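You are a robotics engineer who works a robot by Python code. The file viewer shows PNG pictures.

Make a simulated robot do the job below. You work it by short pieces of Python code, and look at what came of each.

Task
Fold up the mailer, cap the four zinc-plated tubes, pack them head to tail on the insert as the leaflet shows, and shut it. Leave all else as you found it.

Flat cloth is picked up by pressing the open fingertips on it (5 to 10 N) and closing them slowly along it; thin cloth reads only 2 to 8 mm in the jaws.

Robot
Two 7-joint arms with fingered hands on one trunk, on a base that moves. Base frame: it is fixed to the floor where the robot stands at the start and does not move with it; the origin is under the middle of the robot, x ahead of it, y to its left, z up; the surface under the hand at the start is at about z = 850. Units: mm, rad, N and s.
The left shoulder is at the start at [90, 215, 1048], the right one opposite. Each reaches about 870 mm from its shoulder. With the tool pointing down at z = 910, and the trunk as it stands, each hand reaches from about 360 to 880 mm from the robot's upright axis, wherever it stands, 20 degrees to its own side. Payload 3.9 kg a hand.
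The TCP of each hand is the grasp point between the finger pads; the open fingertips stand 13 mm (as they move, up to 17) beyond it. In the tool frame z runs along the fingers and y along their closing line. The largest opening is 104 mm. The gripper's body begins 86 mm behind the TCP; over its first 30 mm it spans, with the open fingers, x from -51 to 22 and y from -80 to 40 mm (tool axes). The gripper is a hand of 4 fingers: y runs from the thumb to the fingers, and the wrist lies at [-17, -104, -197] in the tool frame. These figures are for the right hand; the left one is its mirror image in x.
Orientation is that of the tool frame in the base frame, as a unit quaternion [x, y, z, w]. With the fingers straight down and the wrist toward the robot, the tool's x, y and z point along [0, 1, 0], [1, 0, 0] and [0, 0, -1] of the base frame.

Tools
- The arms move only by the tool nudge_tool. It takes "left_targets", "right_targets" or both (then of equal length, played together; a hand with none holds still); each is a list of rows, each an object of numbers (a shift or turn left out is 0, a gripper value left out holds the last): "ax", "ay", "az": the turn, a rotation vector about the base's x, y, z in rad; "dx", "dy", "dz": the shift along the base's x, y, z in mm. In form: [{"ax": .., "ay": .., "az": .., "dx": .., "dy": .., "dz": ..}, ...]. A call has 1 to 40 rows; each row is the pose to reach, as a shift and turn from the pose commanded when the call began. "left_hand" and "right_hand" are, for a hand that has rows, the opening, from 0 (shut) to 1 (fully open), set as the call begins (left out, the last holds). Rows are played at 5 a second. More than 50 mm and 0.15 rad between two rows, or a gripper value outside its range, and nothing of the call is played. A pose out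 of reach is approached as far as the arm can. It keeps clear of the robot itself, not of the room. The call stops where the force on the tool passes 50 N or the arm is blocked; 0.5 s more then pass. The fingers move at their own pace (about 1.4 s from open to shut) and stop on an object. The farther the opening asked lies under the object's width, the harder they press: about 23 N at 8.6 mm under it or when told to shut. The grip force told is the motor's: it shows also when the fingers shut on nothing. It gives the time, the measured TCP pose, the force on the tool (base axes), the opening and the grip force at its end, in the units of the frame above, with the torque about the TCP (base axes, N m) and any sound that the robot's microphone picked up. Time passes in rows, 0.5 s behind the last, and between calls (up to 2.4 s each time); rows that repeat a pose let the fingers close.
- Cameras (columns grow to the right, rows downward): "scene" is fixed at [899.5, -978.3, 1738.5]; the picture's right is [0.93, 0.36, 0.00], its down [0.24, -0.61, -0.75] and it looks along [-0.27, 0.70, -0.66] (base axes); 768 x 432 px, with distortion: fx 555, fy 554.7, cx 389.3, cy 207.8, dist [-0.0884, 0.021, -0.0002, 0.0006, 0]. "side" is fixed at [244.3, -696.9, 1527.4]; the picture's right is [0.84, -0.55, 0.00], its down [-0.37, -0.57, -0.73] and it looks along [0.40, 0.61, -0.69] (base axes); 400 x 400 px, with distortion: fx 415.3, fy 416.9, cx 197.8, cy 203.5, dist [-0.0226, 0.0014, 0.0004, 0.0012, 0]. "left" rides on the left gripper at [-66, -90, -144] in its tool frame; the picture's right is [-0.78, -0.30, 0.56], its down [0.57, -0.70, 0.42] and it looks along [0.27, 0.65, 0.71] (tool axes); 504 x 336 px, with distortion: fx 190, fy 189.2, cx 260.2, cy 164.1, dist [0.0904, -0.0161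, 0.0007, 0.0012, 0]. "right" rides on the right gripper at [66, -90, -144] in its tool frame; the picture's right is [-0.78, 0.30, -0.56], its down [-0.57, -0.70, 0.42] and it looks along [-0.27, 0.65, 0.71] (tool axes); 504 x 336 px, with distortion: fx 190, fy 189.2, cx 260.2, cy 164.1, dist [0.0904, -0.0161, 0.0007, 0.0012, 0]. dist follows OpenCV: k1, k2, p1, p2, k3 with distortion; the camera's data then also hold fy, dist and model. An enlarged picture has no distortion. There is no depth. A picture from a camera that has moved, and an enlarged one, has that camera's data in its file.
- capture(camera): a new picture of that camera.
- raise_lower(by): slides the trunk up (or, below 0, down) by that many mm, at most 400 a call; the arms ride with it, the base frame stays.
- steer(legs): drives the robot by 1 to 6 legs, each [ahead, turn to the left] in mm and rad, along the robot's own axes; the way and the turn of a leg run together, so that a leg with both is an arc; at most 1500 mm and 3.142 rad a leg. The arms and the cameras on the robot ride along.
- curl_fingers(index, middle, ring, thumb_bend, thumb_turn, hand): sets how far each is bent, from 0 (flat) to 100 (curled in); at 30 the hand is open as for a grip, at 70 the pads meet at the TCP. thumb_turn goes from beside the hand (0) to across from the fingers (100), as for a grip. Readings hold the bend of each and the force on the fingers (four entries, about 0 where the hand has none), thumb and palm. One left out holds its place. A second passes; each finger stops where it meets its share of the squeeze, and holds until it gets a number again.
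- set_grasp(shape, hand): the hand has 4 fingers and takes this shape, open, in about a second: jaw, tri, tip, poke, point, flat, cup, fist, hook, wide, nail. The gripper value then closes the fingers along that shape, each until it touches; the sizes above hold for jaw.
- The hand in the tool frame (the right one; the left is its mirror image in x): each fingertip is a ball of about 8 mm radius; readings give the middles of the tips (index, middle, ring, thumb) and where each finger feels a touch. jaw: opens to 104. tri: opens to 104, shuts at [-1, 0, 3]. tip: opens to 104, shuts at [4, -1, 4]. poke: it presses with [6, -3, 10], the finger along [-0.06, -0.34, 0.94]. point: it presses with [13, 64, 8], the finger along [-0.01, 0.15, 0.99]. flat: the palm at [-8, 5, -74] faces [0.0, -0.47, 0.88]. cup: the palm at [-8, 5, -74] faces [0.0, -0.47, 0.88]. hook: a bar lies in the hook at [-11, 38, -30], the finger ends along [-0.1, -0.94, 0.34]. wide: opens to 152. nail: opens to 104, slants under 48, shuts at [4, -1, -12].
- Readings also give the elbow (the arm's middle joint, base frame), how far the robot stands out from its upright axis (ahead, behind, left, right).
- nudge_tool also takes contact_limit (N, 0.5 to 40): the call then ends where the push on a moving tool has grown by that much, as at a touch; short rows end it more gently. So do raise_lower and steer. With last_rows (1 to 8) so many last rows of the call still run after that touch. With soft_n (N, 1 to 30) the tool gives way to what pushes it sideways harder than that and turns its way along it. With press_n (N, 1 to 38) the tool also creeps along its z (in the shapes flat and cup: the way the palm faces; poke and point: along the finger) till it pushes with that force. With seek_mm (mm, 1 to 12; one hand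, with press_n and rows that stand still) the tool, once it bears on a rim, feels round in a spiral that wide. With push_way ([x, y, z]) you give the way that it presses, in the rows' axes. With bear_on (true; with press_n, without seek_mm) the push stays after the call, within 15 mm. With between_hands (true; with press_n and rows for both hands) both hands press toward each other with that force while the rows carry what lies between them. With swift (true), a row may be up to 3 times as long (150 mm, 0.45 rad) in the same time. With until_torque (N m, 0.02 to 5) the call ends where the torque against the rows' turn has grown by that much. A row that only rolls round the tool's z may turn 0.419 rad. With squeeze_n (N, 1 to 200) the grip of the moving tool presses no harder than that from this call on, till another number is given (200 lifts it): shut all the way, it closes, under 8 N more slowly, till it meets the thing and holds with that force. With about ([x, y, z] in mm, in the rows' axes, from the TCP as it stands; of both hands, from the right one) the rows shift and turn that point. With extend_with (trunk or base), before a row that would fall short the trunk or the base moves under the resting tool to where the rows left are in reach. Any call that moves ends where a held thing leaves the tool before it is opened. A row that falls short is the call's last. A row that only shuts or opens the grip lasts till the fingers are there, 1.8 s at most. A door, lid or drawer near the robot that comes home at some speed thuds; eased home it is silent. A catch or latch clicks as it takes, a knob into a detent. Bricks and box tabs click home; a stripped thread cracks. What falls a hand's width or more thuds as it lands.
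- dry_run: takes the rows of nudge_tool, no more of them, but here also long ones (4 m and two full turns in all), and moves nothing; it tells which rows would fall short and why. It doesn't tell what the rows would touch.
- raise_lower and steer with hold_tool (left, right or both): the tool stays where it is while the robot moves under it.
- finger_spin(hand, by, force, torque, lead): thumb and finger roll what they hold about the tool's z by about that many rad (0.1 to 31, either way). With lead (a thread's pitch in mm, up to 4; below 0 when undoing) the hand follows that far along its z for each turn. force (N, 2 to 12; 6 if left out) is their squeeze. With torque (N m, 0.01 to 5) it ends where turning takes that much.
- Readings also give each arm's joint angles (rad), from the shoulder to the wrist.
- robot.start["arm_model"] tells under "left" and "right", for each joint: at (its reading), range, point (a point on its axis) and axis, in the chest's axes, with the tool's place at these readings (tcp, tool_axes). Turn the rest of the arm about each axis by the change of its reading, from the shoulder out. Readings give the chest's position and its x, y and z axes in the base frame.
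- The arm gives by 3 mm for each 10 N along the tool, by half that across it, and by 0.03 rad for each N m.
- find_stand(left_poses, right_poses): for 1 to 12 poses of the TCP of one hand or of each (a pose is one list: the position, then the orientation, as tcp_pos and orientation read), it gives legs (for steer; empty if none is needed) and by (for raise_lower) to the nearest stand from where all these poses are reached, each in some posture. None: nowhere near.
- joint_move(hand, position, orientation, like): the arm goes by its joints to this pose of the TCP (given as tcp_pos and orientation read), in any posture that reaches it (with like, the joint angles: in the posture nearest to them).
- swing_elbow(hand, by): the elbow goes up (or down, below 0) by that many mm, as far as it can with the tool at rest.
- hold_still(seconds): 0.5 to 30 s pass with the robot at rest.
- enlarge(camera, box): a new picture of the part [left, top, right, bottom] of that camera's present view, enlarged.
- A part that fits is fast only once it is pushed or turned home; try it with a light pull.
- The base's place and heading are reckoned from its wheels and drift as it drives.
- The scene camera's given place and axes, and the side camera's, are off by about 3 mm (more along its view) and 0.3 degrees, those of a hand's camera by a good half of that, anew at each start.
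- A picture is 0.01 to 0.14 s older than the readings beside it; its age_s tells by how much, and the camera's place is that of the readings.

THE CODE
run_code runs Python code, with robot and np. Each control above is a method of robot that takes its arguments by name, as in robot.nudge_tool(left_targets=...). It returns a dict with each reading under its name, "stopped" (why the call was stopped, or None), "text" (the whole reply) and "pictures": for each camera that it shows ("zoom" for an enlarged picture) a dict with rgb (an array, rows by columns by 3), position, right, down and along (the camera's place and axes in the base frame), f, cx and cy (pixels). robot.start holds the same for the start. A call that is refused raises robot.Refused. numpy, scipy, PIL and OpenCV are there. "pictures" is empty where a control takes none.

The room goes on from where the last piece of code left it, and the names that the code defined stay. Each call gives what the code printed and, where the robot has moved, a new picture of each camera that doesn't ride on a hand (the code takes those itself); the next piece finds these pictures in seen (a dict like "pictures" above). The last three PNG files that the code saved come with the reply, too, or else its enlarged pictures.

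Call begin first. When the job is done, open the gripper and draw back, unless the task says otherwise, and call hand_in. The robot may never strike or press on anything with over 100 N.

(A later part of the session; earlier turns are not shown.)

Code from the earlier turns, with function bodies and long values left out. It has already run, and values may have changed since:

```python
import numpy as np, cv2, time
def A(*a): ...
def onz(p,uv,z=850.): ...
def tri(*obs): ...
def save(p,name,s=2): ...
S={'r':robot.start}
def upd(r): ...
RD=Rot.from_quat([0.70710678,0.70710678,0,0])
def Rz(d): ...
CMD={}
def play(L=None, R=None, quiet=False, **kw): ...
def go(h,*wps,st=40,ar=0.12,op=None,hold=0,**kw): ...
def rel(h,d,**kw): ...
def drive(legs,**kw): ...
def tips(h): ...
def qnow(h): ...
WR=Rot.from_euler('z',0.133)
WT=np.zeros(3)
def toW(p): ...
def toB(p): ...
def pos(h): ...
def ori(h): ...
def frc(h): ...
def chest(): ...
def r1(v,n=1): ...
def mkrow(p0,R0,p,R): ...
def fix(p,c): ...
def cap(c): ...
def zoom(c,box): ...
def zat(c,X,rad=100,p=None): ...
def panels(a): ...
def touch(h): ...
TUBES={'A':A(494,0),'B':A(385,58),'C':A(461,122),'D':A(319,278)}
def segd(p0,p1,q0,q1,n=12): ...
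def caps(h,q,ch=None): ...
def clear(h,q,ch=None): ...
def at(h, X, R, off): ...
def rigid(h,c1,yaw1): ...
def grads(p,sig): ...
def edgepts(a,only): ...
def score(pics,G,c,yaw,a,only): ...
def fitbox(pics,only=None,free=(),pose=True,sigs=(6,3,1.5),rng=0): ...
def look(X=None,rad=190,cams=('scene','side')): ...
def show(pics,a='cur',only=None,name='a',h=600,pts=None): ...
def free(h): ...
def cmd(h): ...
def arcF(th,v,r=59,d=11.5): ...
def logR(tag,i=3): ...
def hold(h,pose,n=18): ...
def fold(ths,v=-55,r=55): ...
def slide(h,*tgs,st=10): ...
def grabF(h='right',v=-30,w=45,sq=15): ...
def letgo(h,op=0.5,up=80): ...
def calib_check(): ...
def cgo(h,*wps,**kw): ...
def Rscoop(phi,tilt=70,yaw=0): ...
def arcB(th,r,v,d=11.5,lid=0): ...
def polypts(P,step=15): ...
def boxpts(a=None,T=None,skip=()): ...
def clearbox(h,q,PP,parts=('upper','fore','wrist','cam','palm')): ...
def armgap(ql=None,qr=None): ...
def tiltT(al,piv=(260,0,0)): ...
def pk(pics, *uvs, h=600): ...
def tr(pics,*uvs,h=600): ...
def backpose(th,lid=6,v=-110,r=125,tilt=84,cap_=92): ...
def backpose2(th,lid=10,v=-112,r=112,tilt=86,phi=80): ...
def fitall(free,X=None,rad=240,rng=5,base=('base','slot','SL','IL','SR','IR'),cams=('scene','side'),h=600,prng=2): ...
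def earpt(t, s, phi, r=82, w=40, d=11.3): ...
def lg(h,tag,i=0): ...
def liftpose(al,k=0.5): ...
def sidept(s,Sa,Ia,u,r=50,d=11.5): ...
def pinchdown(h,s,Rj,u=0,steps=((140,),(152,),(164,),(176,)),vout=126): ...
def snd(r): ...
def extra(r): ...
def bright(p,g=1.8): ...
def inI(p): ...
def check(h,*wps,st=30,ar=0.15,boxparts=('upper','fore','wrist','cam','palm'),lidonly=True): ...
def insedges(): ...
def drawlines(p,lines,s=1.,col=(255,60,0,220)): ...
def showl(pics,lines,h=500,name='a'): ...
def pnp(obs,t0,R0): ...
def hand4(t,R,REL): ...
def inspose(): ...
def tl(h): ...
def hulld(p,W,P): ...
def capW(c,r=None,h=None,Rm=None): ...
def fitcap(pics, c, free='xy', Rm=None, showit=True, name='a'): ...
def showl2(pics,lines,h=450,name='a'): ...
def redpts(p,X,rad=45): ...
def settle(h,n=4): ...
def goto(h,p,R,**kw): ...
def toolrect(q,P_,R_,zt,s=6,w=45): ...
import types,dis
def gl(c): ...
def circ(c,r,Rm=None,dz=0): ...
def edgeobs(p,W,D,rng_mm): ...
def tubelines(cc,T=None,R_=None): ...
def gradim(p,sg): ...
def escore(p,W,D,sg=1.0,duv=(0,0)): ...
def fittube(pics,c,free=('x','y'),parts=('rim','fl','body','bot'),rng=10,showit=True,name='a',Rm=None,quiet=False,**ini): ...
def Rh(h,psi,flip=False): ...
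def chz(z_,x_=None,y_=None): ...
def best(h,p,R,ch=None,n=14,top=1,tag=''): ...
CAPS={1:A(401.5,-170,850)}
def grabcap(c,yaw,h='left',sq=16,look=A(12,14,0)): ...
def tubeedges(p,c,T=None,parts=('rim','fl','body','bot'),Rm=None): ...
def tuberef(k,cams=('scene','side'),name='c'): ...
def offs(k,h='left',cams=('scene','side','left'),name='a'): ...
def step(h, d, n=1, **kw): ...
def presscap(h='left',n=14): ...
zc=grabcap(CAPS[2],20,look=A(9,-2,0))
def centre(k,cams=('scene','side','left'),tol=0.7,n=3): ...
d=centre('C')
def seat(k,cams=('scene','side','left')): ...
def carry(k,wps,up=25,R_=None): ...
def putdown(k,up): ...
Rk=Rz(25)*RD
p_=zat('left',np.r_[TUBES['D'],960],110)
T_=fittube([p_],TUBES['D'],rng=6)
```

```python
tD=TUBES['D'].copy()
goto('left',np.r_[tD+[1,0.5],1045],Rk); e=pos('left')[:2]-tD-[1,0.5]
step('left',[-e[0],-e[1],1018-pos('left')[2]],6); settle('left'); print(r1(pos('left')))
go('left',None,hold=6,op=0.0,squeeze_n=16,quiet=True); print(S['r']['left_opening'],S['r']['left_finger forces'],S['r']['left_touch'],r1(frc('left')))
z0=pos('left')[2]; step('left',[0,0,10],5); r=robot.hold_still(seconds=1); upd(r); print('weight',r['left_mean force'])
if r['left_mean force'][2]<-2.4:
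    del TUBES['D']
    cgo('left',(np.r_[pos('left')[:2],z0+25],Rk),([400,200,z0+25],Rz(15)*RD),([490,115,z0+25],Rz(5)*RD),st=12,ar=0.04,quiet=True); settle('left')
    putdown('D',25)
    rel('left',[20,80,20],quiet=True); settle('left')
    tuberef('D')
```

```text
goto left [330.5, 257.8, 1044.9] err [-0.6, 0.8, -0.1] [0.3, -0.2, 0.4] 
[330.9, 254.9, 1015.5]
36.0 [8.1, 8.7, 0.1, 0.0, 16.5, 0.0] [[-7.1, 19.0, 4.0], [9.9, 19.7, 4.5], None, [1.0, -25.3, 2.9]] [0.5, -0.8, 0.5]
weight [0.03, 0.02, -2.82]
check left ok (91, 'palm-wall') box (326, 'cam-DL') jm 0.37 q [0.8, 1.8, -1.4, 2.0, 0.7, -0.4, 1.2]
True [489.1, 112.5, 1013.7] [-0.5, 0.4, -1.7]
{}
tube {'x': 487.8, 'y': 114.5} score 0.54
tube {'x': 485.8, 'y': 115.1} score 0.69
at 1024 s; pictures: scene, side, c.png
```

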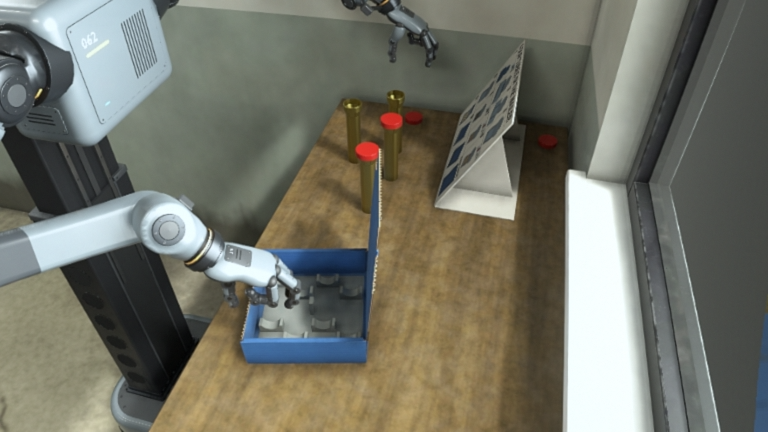

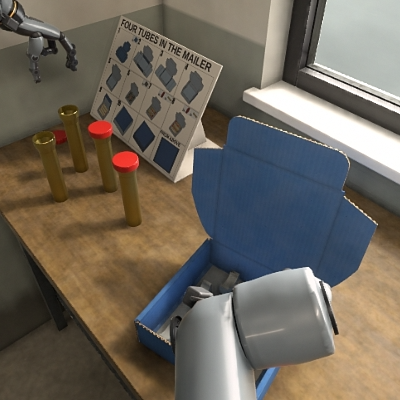

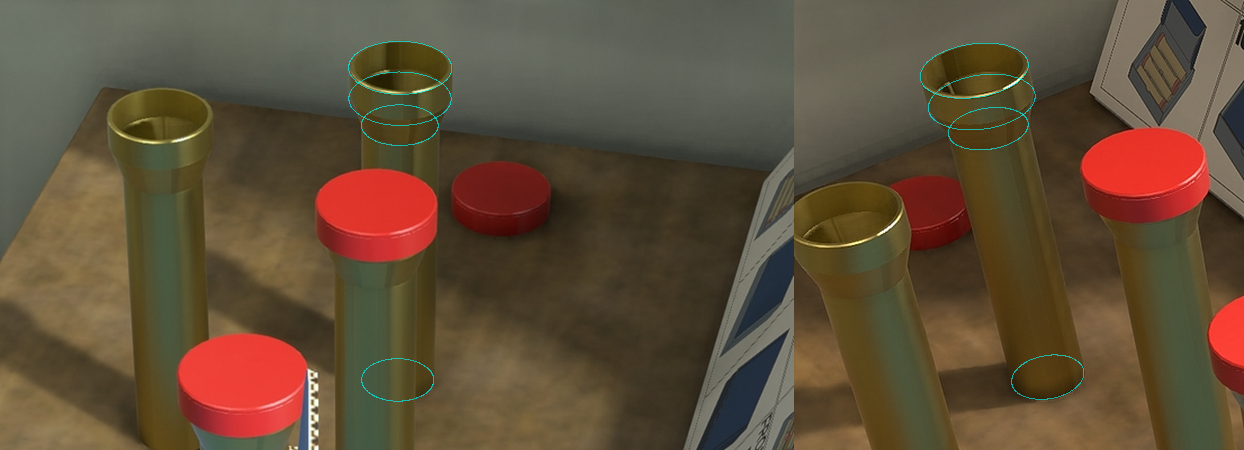

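```python
TUBES['D']=A(485.5,114.5); tuberef('B')
Rk=Rz(12)*RD
cgo('left',([512,278,1070],Rk),([512,278,950],Rk),quiet=True)
zc=grabcap(CAPS[3],12,look=A(10,6,0))
cgo('left',([502,270,1080],Rk),([392,52,1080],Rz(-10)*RD),quiet=True)
goto('left',[392,50,1024+zc+11],Rz(-10)*RD)
d=offs('B')
```

```text
tube {'x': 393.0, 'y': 49.4} score 0.62
tube {'x': 391.2, 'y': 49.2} score 0.68
check left ok (74, 'palm-wall') box (1000000000.0, '') jm 0.74 q [0.7, 1.5, -1.5, 1.3, 1.5, -0.2, 0.4]
check left ok (58, 'cam-tubeD') box (1000000000.0, '') jm 1.11 q [0.7, 1.4, -1.4, 1.1, 1.7, -0.2, 0.1]
cap [503.1, 278.8, 850.0, 26.0, 14.3, 0.0, 0.0] inl 0.89
check left ok (47, 'cam-tubeD') box (1000000000.0, '') jm 1.02 q [0.6, 1.3, -1.4, 1.1, 1.7, -0.1, 0.1]
goto left [503.3, 277.3, 885.9] err [0.2, -1.5, 0.9] [-0.3, -0.0, -0.2] 
down [0.1, 2.3, 12.5] [858.6, 858.2, 916.5, 859.5] True
grip [1.2, -0.9, 12.6] 43.0 [9.3, 8.4, 0.0, 0.0, 16.3, 0.0] [[-8.6, 23.1, 5.0], [8.6, 23.4, 4.0], None, [-0.4, -28.2, 2.9]]
held 42.9 [8.1, 7.9, 0.0, 0.0, 16.0, 0.1] [[-7.8, 22.6, 3.9], [9.1, 22.7, 3.7], None, [0.3, -28.3, 2.4]] dz 12.6
check left ok (63, 'cam-tubeD') box (320, 'palm-DL') jm 0.13 q [0.8, 2.2, -1.6, 2.4, 0.6, -0.2, 1.0]
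goto left [391.9, 47.5, 1049.6] err [-0.1, -2.5, 2.0] [-0.2, 0.0, 0.3] 
cap [392.9, 46.9, 1037.0, 26.0, 14.3, 0.0, 0.0] inl 0.51
   scene tube [393.0, 49.4] cap-tube [-0.1, -2.4] across 0.85 along -2.28 n [-0.95, -0.31]
cap [390.1, 47.0, 1037.0, 26.0, 14.3, 0.0, 0.0] inl 0.44
   side tube [391.2, 49.2] cap-tube [-1.1, -2.2] across 0.38 along -2.47 n [-0.95, 0.3]
cap [388.3, 49.2, 1037.0, 26.0, 14.3, 0.0, 0.0] inl 0.47
   left tube [389.9, 50.3] cap-tube [-1.6, -1.2] across -0.29 along -1.97 n [-0.47, 0.88]
offset cap-tube [-0.65, -0.69] res [-0.02, 0.03, -0.02]
at 1044 s; pictures: scene, side, c.png, a.png
```

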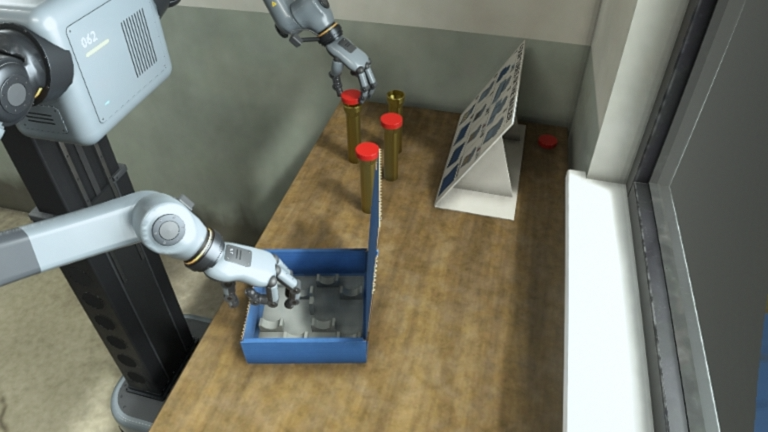

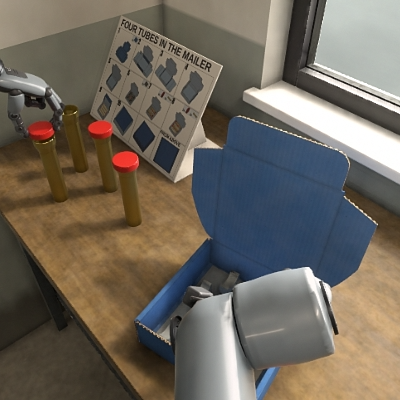

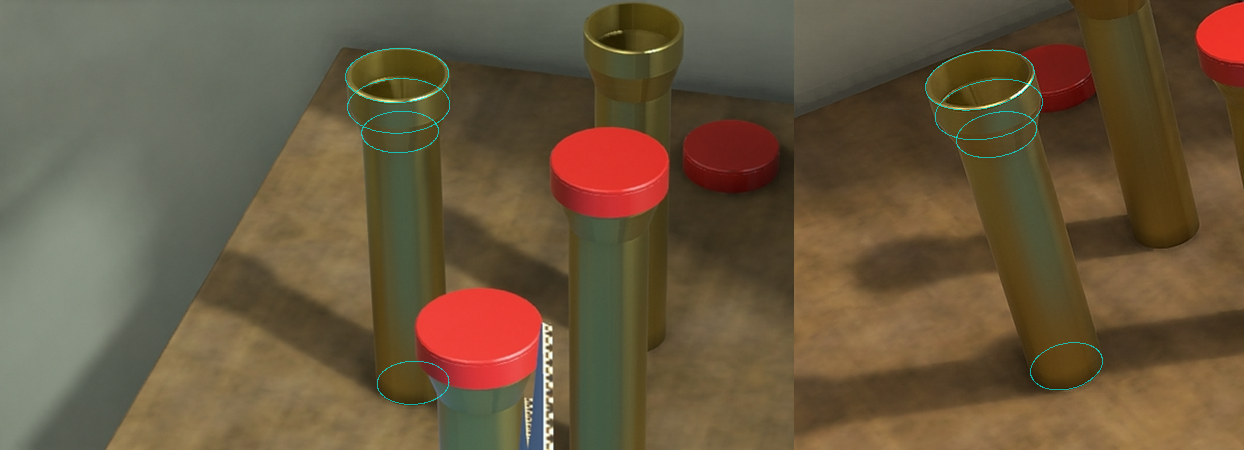

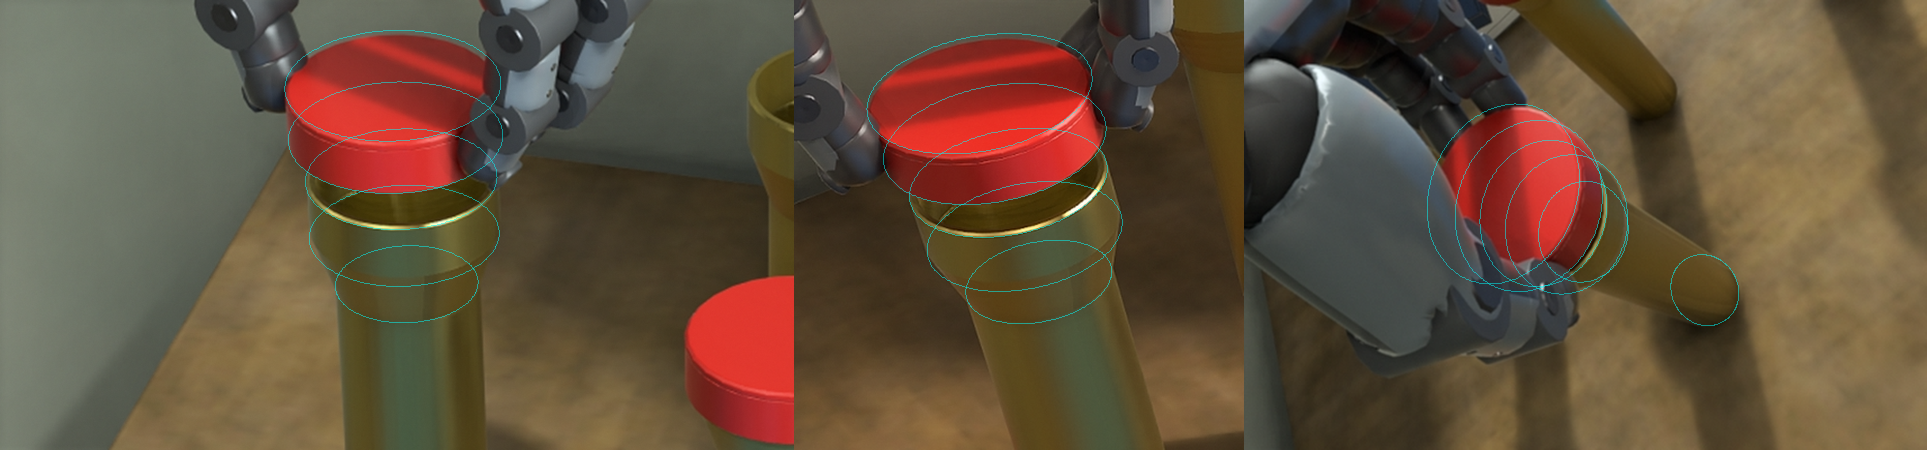

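```python
cb=pos('left')+[0,0,-zc]
PP_=[zat(cm,cb+[0,0,7],40) for cm in ('scene','side','left')]
for p_ in PP_[:2]: fitcap([p_],cb,'xyab',showit=False)
xx=fitcap(PP_,cb,'xyzab')
```

```text
cap [393.0, 46.3, 1037.0, 26.0, 14.3, -1.2, -0.2] inl 0.77
cap [389.9, 46.4, 1037.0, 26.0, 14.3, -1.0, 0.8] inl 0.65
cap [390.5, 49.1, 1035.2, 26.0, 14.3, -0.6, 0.1] inl 0.42
at 1044 s; pictures: a.png
```

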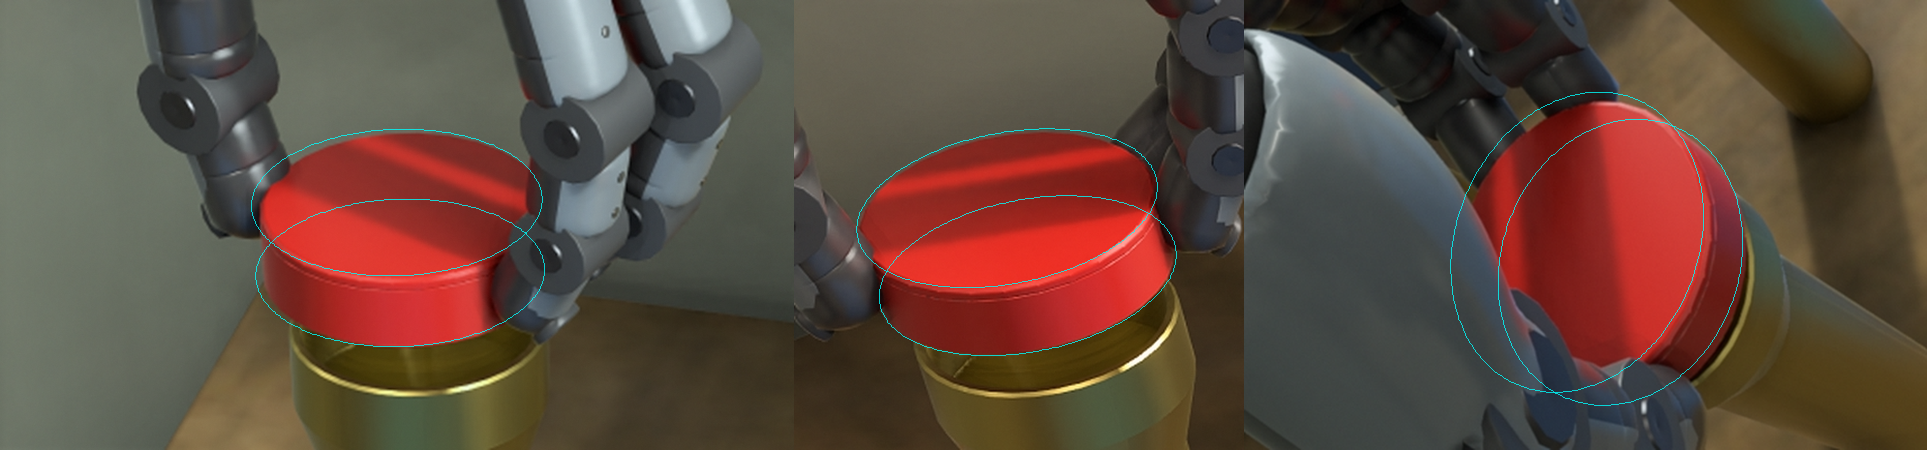

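```python
step('left',[0.6,0.6,-4],2); settle('left')
d=centre('B')
if np.linalg.norm(d)<1.3: seat('B')
```

```text
cap [391.9, 50.1, 1032.0, 26.0, 14.3, 0.0, 0.0] inl 0.61
   scene tube [393.0, 49.4] cap-tube [-1.1, 0.8] across 0.77 along 1.06 n [-0.95, -0.31]
cap [390.1, 50.2, 1032.0, 26.0, 14.3, 0.0, 0.0] inl 0.55
   side tube [391.2, 49.2] cap-tube [-1.1, 0.9] across 1.33 along 0.57 n [-0.95, 0.3]
cap [389.8, 49.1, 1032.0, 26.0, 14.3, 0.0, 0.0] inl 0.37
   left tube [390.9, 48.5] cap-tube [-1.2, 0.6] across 1.07 along -0.75 n [-0.47, 0.88]
offset cap-tube [-1.1, 0.68] res [0.06, -0.08, 0.05]
cap [393.9, 47.9, 1031.5, 26.0, 14.3, 0.0, 0.0] inl 0.6
   scene tube [393.0, 49.4] cap-tube [0.9, -1.5] across -0.41 along -1.66 n [-0.95, -0.31]
cap [391.4, 48.1, 1031.5, 26.0, 14.3, 0.0, 0.0] inl 0.48
   side tube [391.2, 49.2] cap-tube [0.2, -1.1] across -0.55 along -1.0 n [-0.95, 0.3]
cap [392.1, 48.8, 1031.5, 26.0, 14.3, 0.0, 0.0] inl 0.37
   left tube [391.8, 49.1] cap-tube [0.3, -0.4] across -0.48 along 0.09 n [-0.47, 0.88]
offset cap-tube [0.51, -0.26] res [0.01, -0.01, 0.01]
True [394.6, 47.5, 1025.6] [0.1, 0.8, 1.8] snap
press [393.5, 48.1, 1023.9] [0.1, 1.1, 14.1] {} None [9.6, 9.1, 0.1, 0.0, 17.1, 0.0]
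after [393.5, 48.1, 1024.0] [1.4, 1.0, 13.5]
cap [392.4, 52.2, 1011.4, 26.0, 14.3, 0.0, 0.0] inl 0.71
   scene tube [393.0, 49.4] cap-tube [-0.6, 2.8] across -0.29 along 2.84 n [-0.95, -0.31]
cap [392.3, 52.4, 1011.4, 26.0, 14.3, 0.0, 0.0] inl 0.76
   side tube [391.2, 49.2] cap-tube [1.1, 3.1] across -0.14 along 3.31 n [-0.95, 0.3]
cap [393.1, 48.9, 1011.4, 26.0, 14.3, 0.0, 0.0] inl 0.54
   left tube [391.6, 48.1] cap-tube [1.6, 0.8] across -0.03 along 1.74 n [-0.46, 0.89]
offset cap-tube [0.23, 0.12] res [0.03, -0.04, 0.02]
at 1052 s; pictures: scene, side, a.png, b.png
```

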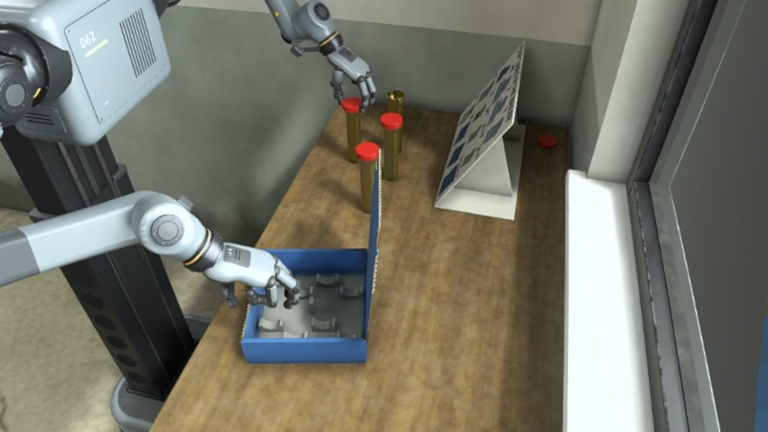

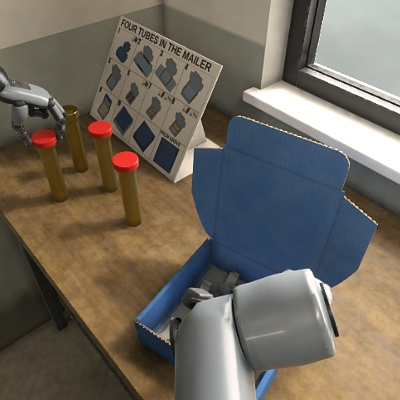

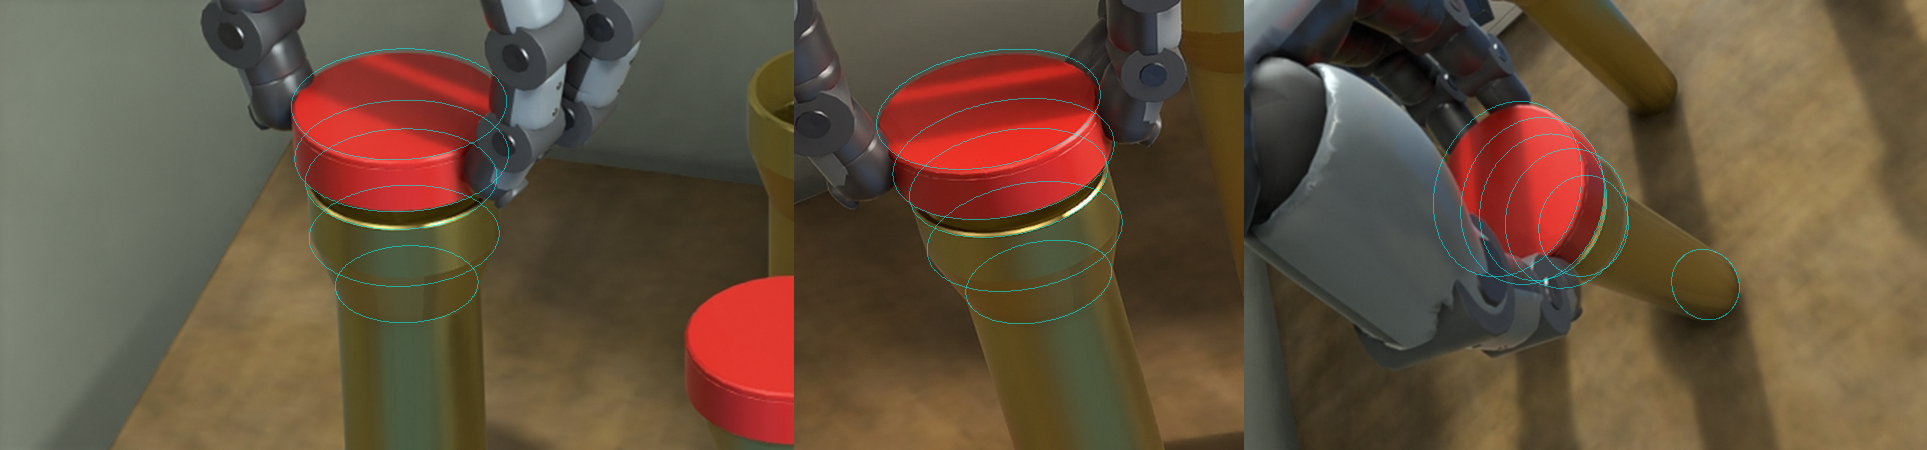

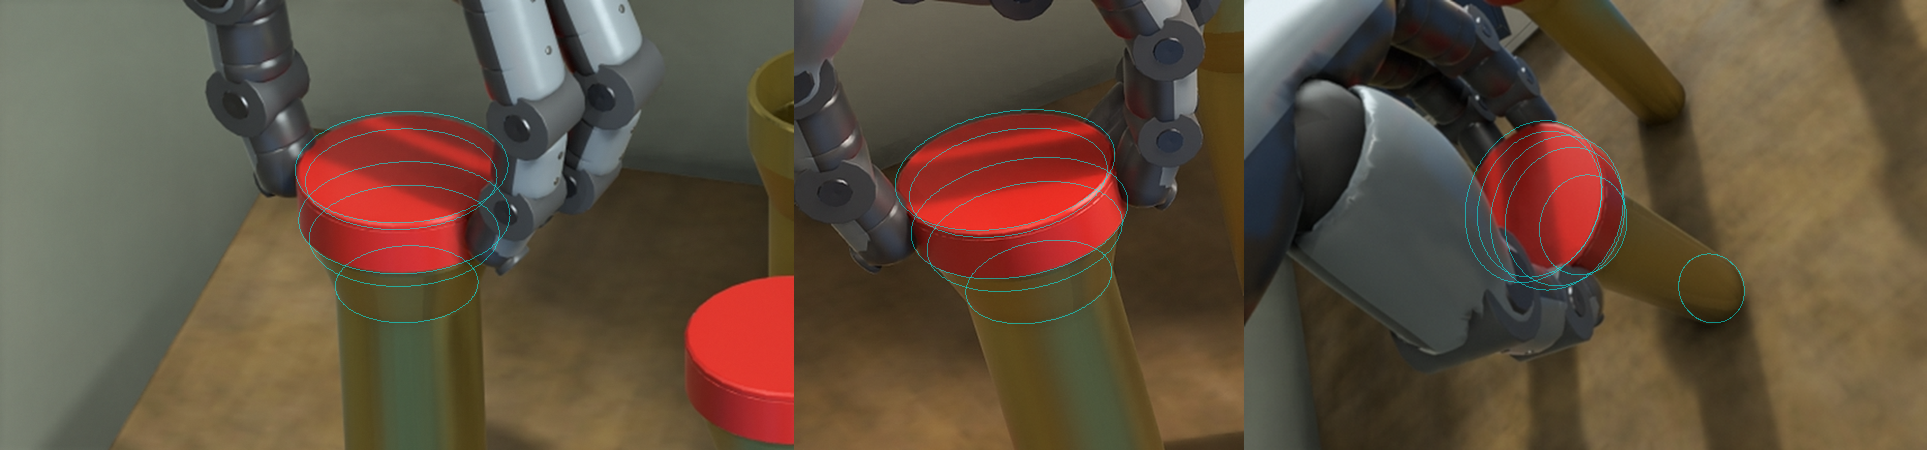

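```python
r=step('left',[0,0,16],8); r=robot.hold_still(seconds=1); upd(r); print('weight',r['left_mean force'],r1(pos('left')))
putdown('B',8.1)
cgo('left',([470,100,1110],Rz(0)*RD),quiet=True); settle('left')
zs=zat('scene',A(780,120,960),260); zd=zat('side',A(740,120,970),260); pl_=cap('left')
save(zs,'a',1.6); save(zd,'b',2.2); save(pl_,'c',2)
x4=fitcap([zat('scene',A(893,260,857),50)],[893,260,850],'xy',showit=False)
```

```text
weight [0.08, 0.07, -2.91] [394.4, 47.5, 1033.2]
True [393.9, 48.7, 1025.7] [-1.6, 0.4, -1.7]
{}
check left ok (98, 'palm-tubeB') box (325, 'palm-DL') jm 0.18 q [0.9, 2.0, -1.4, 2.2, 1.1, -0.4, 0.8]
cap [894.4, 247.3, 850.0, 26.0, 14.3, 0.0, 0.0] inl 0.68
at 1065 s; pictures: scene, side, a.png, b.png, c.png
```

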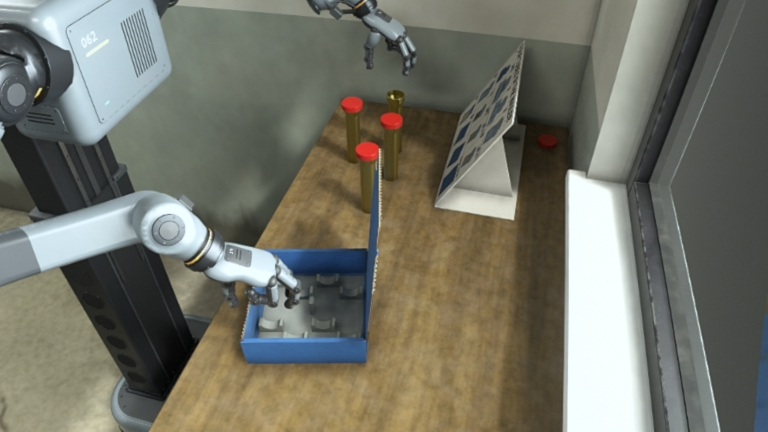

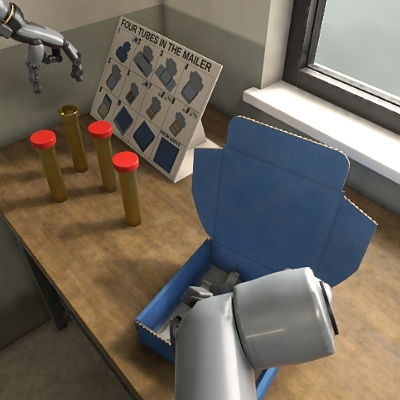

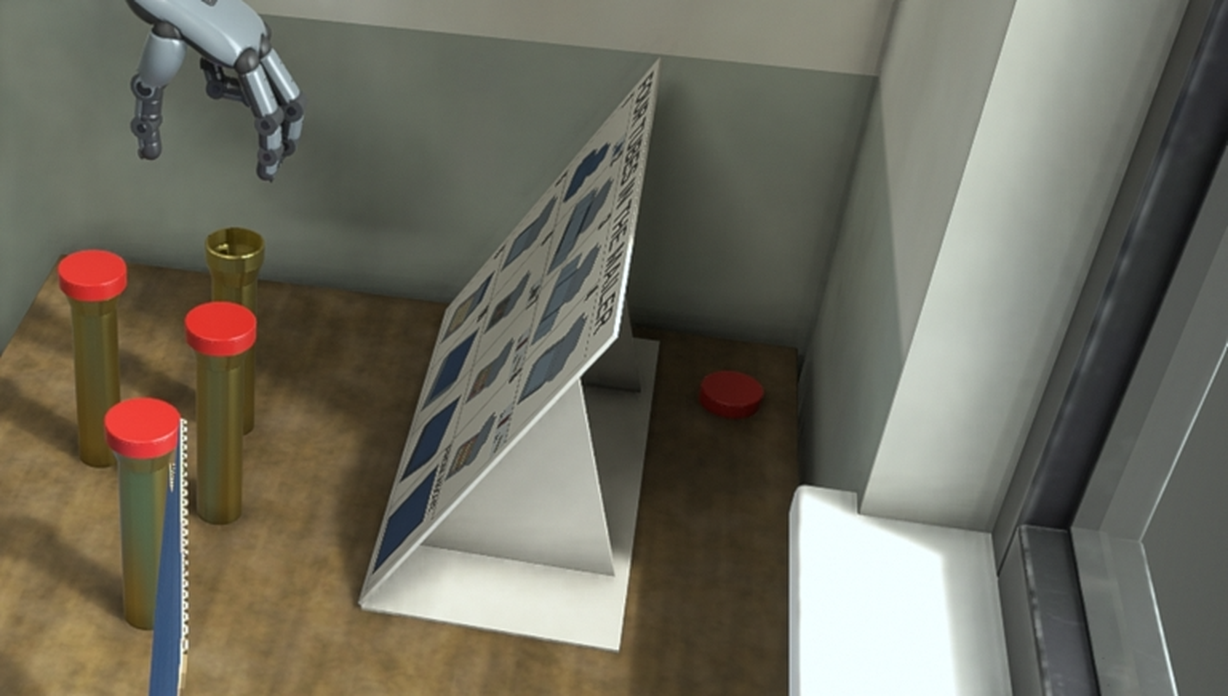

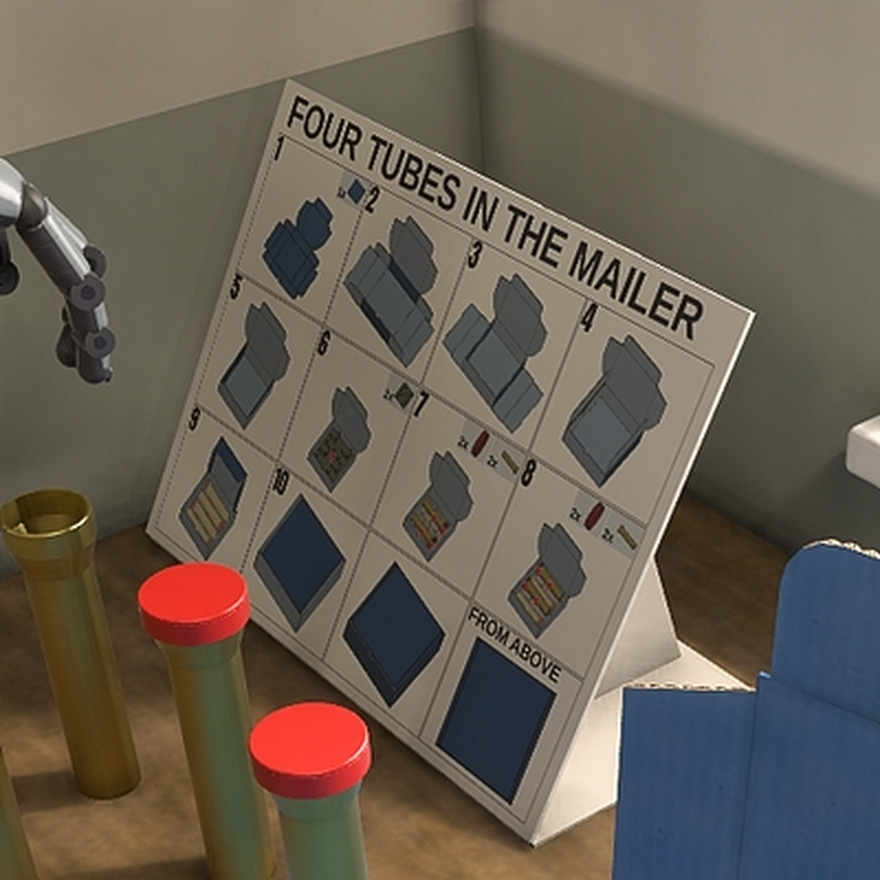

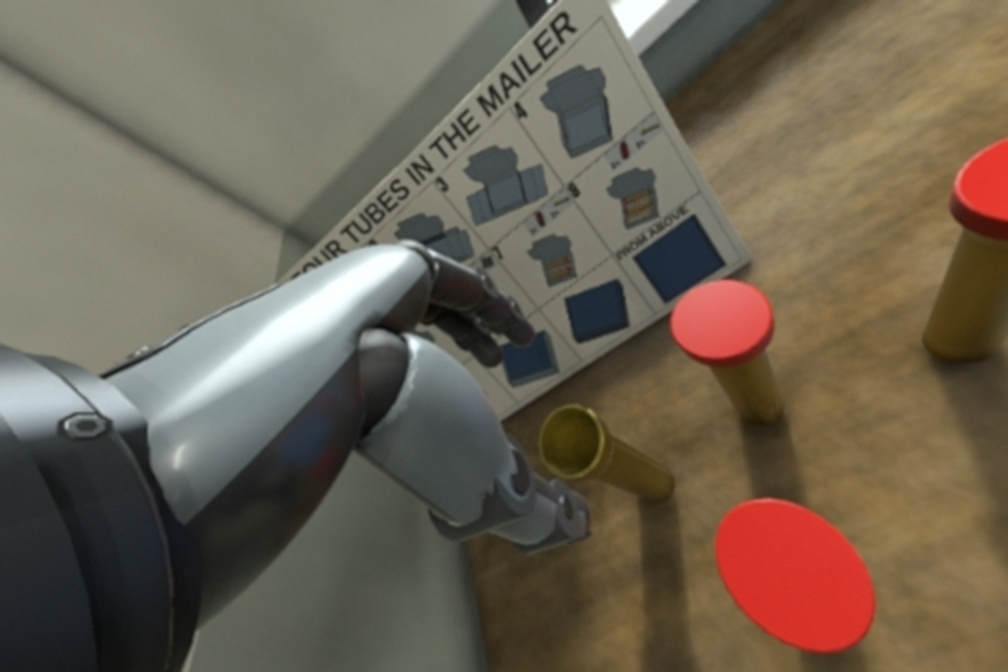

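```python
z_=zat('scene',A(893,250,857),45); save(z_,'a',1.2)
def ob(p,u,v,s): return (p,((u+.5)/s-.5,(v+.5)/s-.5))
LF={}
for nm,a_,b_ in (('TL',(658,59),(289,79)),('TR',(612,337),(754,313)),('BR',(361,604),(531,845)),('BL',(447,305),(146,532))):
    x_,e_=tri(ob(zs,*a_,1.6),ob(zd,*b_,2.2)); LF[nm]=x_; print(nm,r1(x_),e_)
for nm,a_ in (('baseBR',(620,650)),('baseBL',(659,341)),('strutR',(614,574)),('strutL',(640,391)),('tablecorner',(797,349)),('tableFL',(62,256))): print(nm,r1(onz(zs,ob(zs,*a_,1.6)[1],852)))
print('sill',tri(ob(zs,797,492,1.6),ob(zd,849,430,2.2)))
```

```text
TL [787.1, 324.9, 1113.2] [0.8, 0.8]
TR [780.2, -93.2, 1114.4] [0.3, 0.3]
BR [632.2, -86.9, 850.9] [0.9, 0.9]
BL [638.2, 331.5, 854.6] [2.0, 2.0]
baseBR [824.1, -92.9, 852.0]
baseBL [830.2, 324.1, 852.0]
strutR [813.8, -8.2, 852.0]
strutL [818.4, 241.5, 852.0]
tablecorner [950.1, 339.5, 852.0]
tableFL [268.3, 340.6, 852.0]
sill (array([924. , -35.5, 974.6]), [2.2, 2.2])
at 1065 s; pictures: a.png
```

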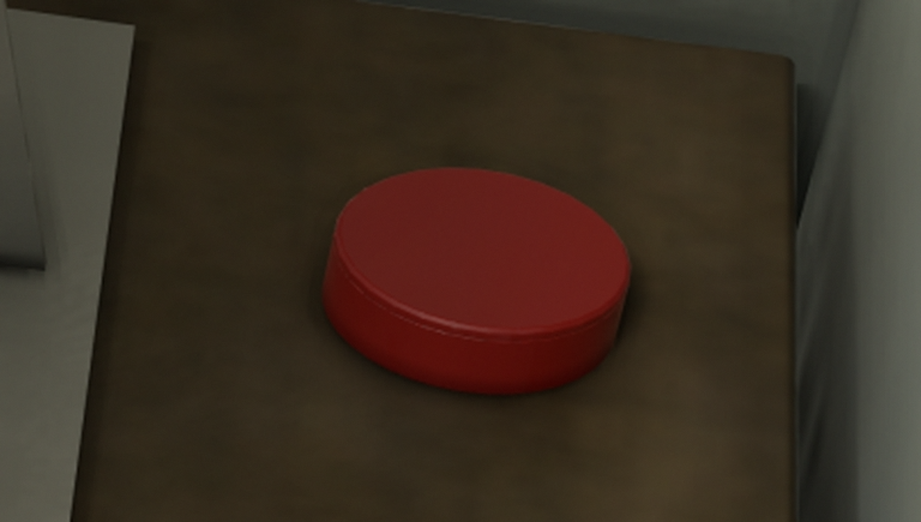

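```python
def brief_dis(f):
    out=[]
    for I_ in dis.get_instructions(f):
        if I_.opname in ('RESUME','PUSH_NULL','PRECALL','COPY_FREE_VARS','MAKE_CELL','NOP'): continue
        out.append((I_.argrepr or I_.opname.lower()).replace(' + NULL','').replace('|self','') + (':=' if I_.opname.startswith('STORE') else ''))
    print(f.__name__,':',' '.join(out)[:1500])
for f in (fix,toW,toB,cap,zoom,pos,ori,tips,chest,cmd,free,mkrow,play,drive): brief_dis(f)
print(WT,WR.as_rotvec())
```

```text
fix : rawW p, c call q:= corr q COR c binary_subscr call o, q:= items call get_iter k v swap build_map swap get_iter to L3 unpack_sequence k, v:= k 'rgb' bool(!=) to L2 to L1 k, v map_add to L1 end_for pop_top swap v:= k:= o 'raw' store_subscr:= o return_value swap pop_top swap v:= k:= reraise
toW : WR inv call apply A p call WT - call return_value
toB : WR apply A p call call WT + return_value
cap : fix robot capture c ('camera',) call_kw 'pictures' binary_subscr c binary_subscr c call return_value
zoom : fix robot enlarge c, box get_iter b swap build_list swap get_iter to L2 b:= int b call list_append to L1 end_for pop_top swap b:= ('camera', 'box') call_kw 'pictures' binary_subscr 'zoom' binary_subscr c call return_value swap pop_top swap b:= reraise
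pos : toW S 'r' binary_subscr h '_tcp_pos' + binary_subscr call return_value
ori : WR inv call Rot from_quat S 'r' binary_subscr h '_orientation' + binary_subscr call * return_value
tips : pos h call ori h call apply A S 'r' binary_subscr h '_fingertips' + binary_subscr call call + return_value
chest : toW S 'r' binary_subscr 'chest position' binary_subscr call WR inv call as_matrix call A S 'r' binary_subscr 'chest axes' binary_subscr call T @ build_tuple return_value
cmd : h CMD contains_op to L1 free h call to_bool to L1 CMD h binary_subscr return_value pos h call ori h call build_tuple return_value
free : max S 'r' binary_subscr h '_finger forces' + binary_subscr call 0.5 < copy to_bool to L1 pop_top np linalg norm frc h call call 3 < return_value
mkrow : WR apply A p call p0 - call d:= WR apply R, R0 inv call * as_rotvec call call a:= dict float d 0 binary_subscr call float d 1 binary_subscr call float d 2 binary_subscr call float a 0 binary_subscr call float a 1 binary_subscr call float a 2 binary_subscr call ('dx', 'dy', 'dz', 'ax', 'ay', 'az') call_kw return_value
play : len L copy to_bool to L1 pop_top R call n:= 0 i:= None r:= i, n bool(<) extended_arg to L13 build_map a:= min 40 n, i - call m:= 'left' L build_tuple 'right' R build_tuple build_tuple get_iter to L7 unpack_sequence h, P:= P to_bool to L4 to L3 cmd h call unpack_sequence p0, R0:= P, i i, m + binary_slice get_iter p Q swap build_list swap get_iter to L6 unpack_sequence p, Q:= mkrow p0, R0 p, Q call list_append to L5 end_for pop_top swap Q:= p:= a, h '_targets' + store_subscr:= to L3 end_for pop_top upd robot nudge_tool () build_map a dict_merge kw dict_merge call_function_ex call r:= 'left' L build_tuple 'right' R build_tuple build_tuple get_iter to L11 unpack_sequence h, P:= P to_bool to L9 to L8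 P, i m + 1 - binary_subscr unpack_sequence p, Q:= r 'stopped' binary_subscr to L10 any kw build_tuple <code object <genexpr> at 0x7fc5ba4ce830, file "<string>", line 48> make_function closure ('press_n', 'soft_n', 'about') get_iter call call to_bool to L10 np linalg norm pos h call p - call 15 bool(<) to L10 A p call Q build_tuple CMD h store_subscr:= to L8 CMD pop h None call pop_top to L8 end_for pop_top i, m += i:= r 'stopped' binary_subscr to_bool to L12 to L13 i, n bool(<) to L13 extended_arg to L2 quiet to_bool to L17 brief r 'left' L build_tuple 'right' R build_tuple build_tuple get_iter h P swap build_list swap get_iter to L16 unpack_sequence h, P:= P to_bool to L15 to L14 h list_append to L14 end_for pop_top swap P:= h:= call pop_top r return_value swap pop_top swap Q:= p:= r
drive : upd robot steer () 'legs' legs build_map kw dict_merge call_function_ex call r:= CMD clear call pop_top brief r call pop_top print r 'robot x, y, heading' binary_subscr call pop_top r return_value
[0. 0. 0.] [0.  0.  0.1]
at 1065 s; pictures: none, as the robot has not moved
```

```python
WR0,WT0=WR,WT.copy()
_fix0=fix
def fix(p,c):
    global WR,WT
    if c in ('scene','side'):
        a_,b_=WR,WT; WR,WT=WR0,WT0
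        try: return _fix0(p,c)
        finally: WR,WT=a_,b_
    return _fix0(p,c)
def step(h,d,n=1,**kw):
    db=WR.apply(np.array(d,float)); rows=[dict(dx=db[0]*(i+1)/n,dy=db[1]*(i+1)/n,dz=db[2]*(i+1)/n) for i in range(n)]
    r=robot.nudge_tool(**{h+'_targets':rows},**kw); upd(r); CMD.pop(h,None); return r
def reloc(meas,true):
    # meas: points as seen in the present W, true: where they are; updates the robot's frame
    global WR,WT
    M_=np.array(meas)[:,:2]; T_=np.array(true)[:,:2]; m,t=M_.mean(0),T_.mean(0); a_,b_=M_-m,T_-t
    th=np.arctan2((a_[:,0]*b_[:,1]-a_[:,1]*b_[:,0]).sum(),(a_*b_).sum()); D=Rz(np.degrees(th)); tt=np.r_[t,0]-D.apply(np.r_[m,0])
    print('reloc turn',round(np.degrees(th),2),'shift at mean',r1(t-m),'res',r1(D.apply(np.c_[M_,0*M_[:,0]])[:,:2]+tt[:2]-T_))
    WR=WR*D.inv(); WT=WT-WR.apply(tt); CMD.clear()
def axis():
    x_,y_,hd=S['r']['robot x, y, heading']; return toW([x_,y_,0])[:2],np.degrees(hd-WR.as_rotvec()[2])
pS0=cap('scene'); ax0=axis(); print(ax0)
lines=[np.array([[ax0[0][0]+dx,ax0[0][1]+dy,z_] for dy in (-70,70)]) for dx in (0,50,100) for z_ in (700,850)]
showl2([pS0],lines,h=864,name='c')
drive([[-450,0]])
pl_=cap('left'); pr_=cap('right'); save(pl_,'a',2); save(pr_,'b',2); print(axis())
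```

```text
(array([ -32.3, -337.8]), np.float64(-0.17188733853924712))
t 1067.3 stopped: None
  left p [24.6, 89.6, 1110.1] y [1.0, -0.03, 0.0] z [0.0, -0.0, -1.0] F [-0.1, 0.8, 0.9] op 75.4 g 0.1 ff [0.0, 0.0, 0.0, 0.1, 0.0, 0.0]
  right p [-39.5, -589.7, 1031.5] y [0.95, 0.32, 0.0] z [0.0, 0.0, -1.0] F [0.1, -0.2, 1.3] op 72.2 g 0.0 ff [0.1, 0.0, 0.1, 0.0, 0.0, 0.1]
[-433.4, -397.7, 0.109]
(array([-482.3, -336.7]), np.float64(-1.375098708313976))
at 1067 s; pictures: scene, side, c.png, a.png, b.png
```

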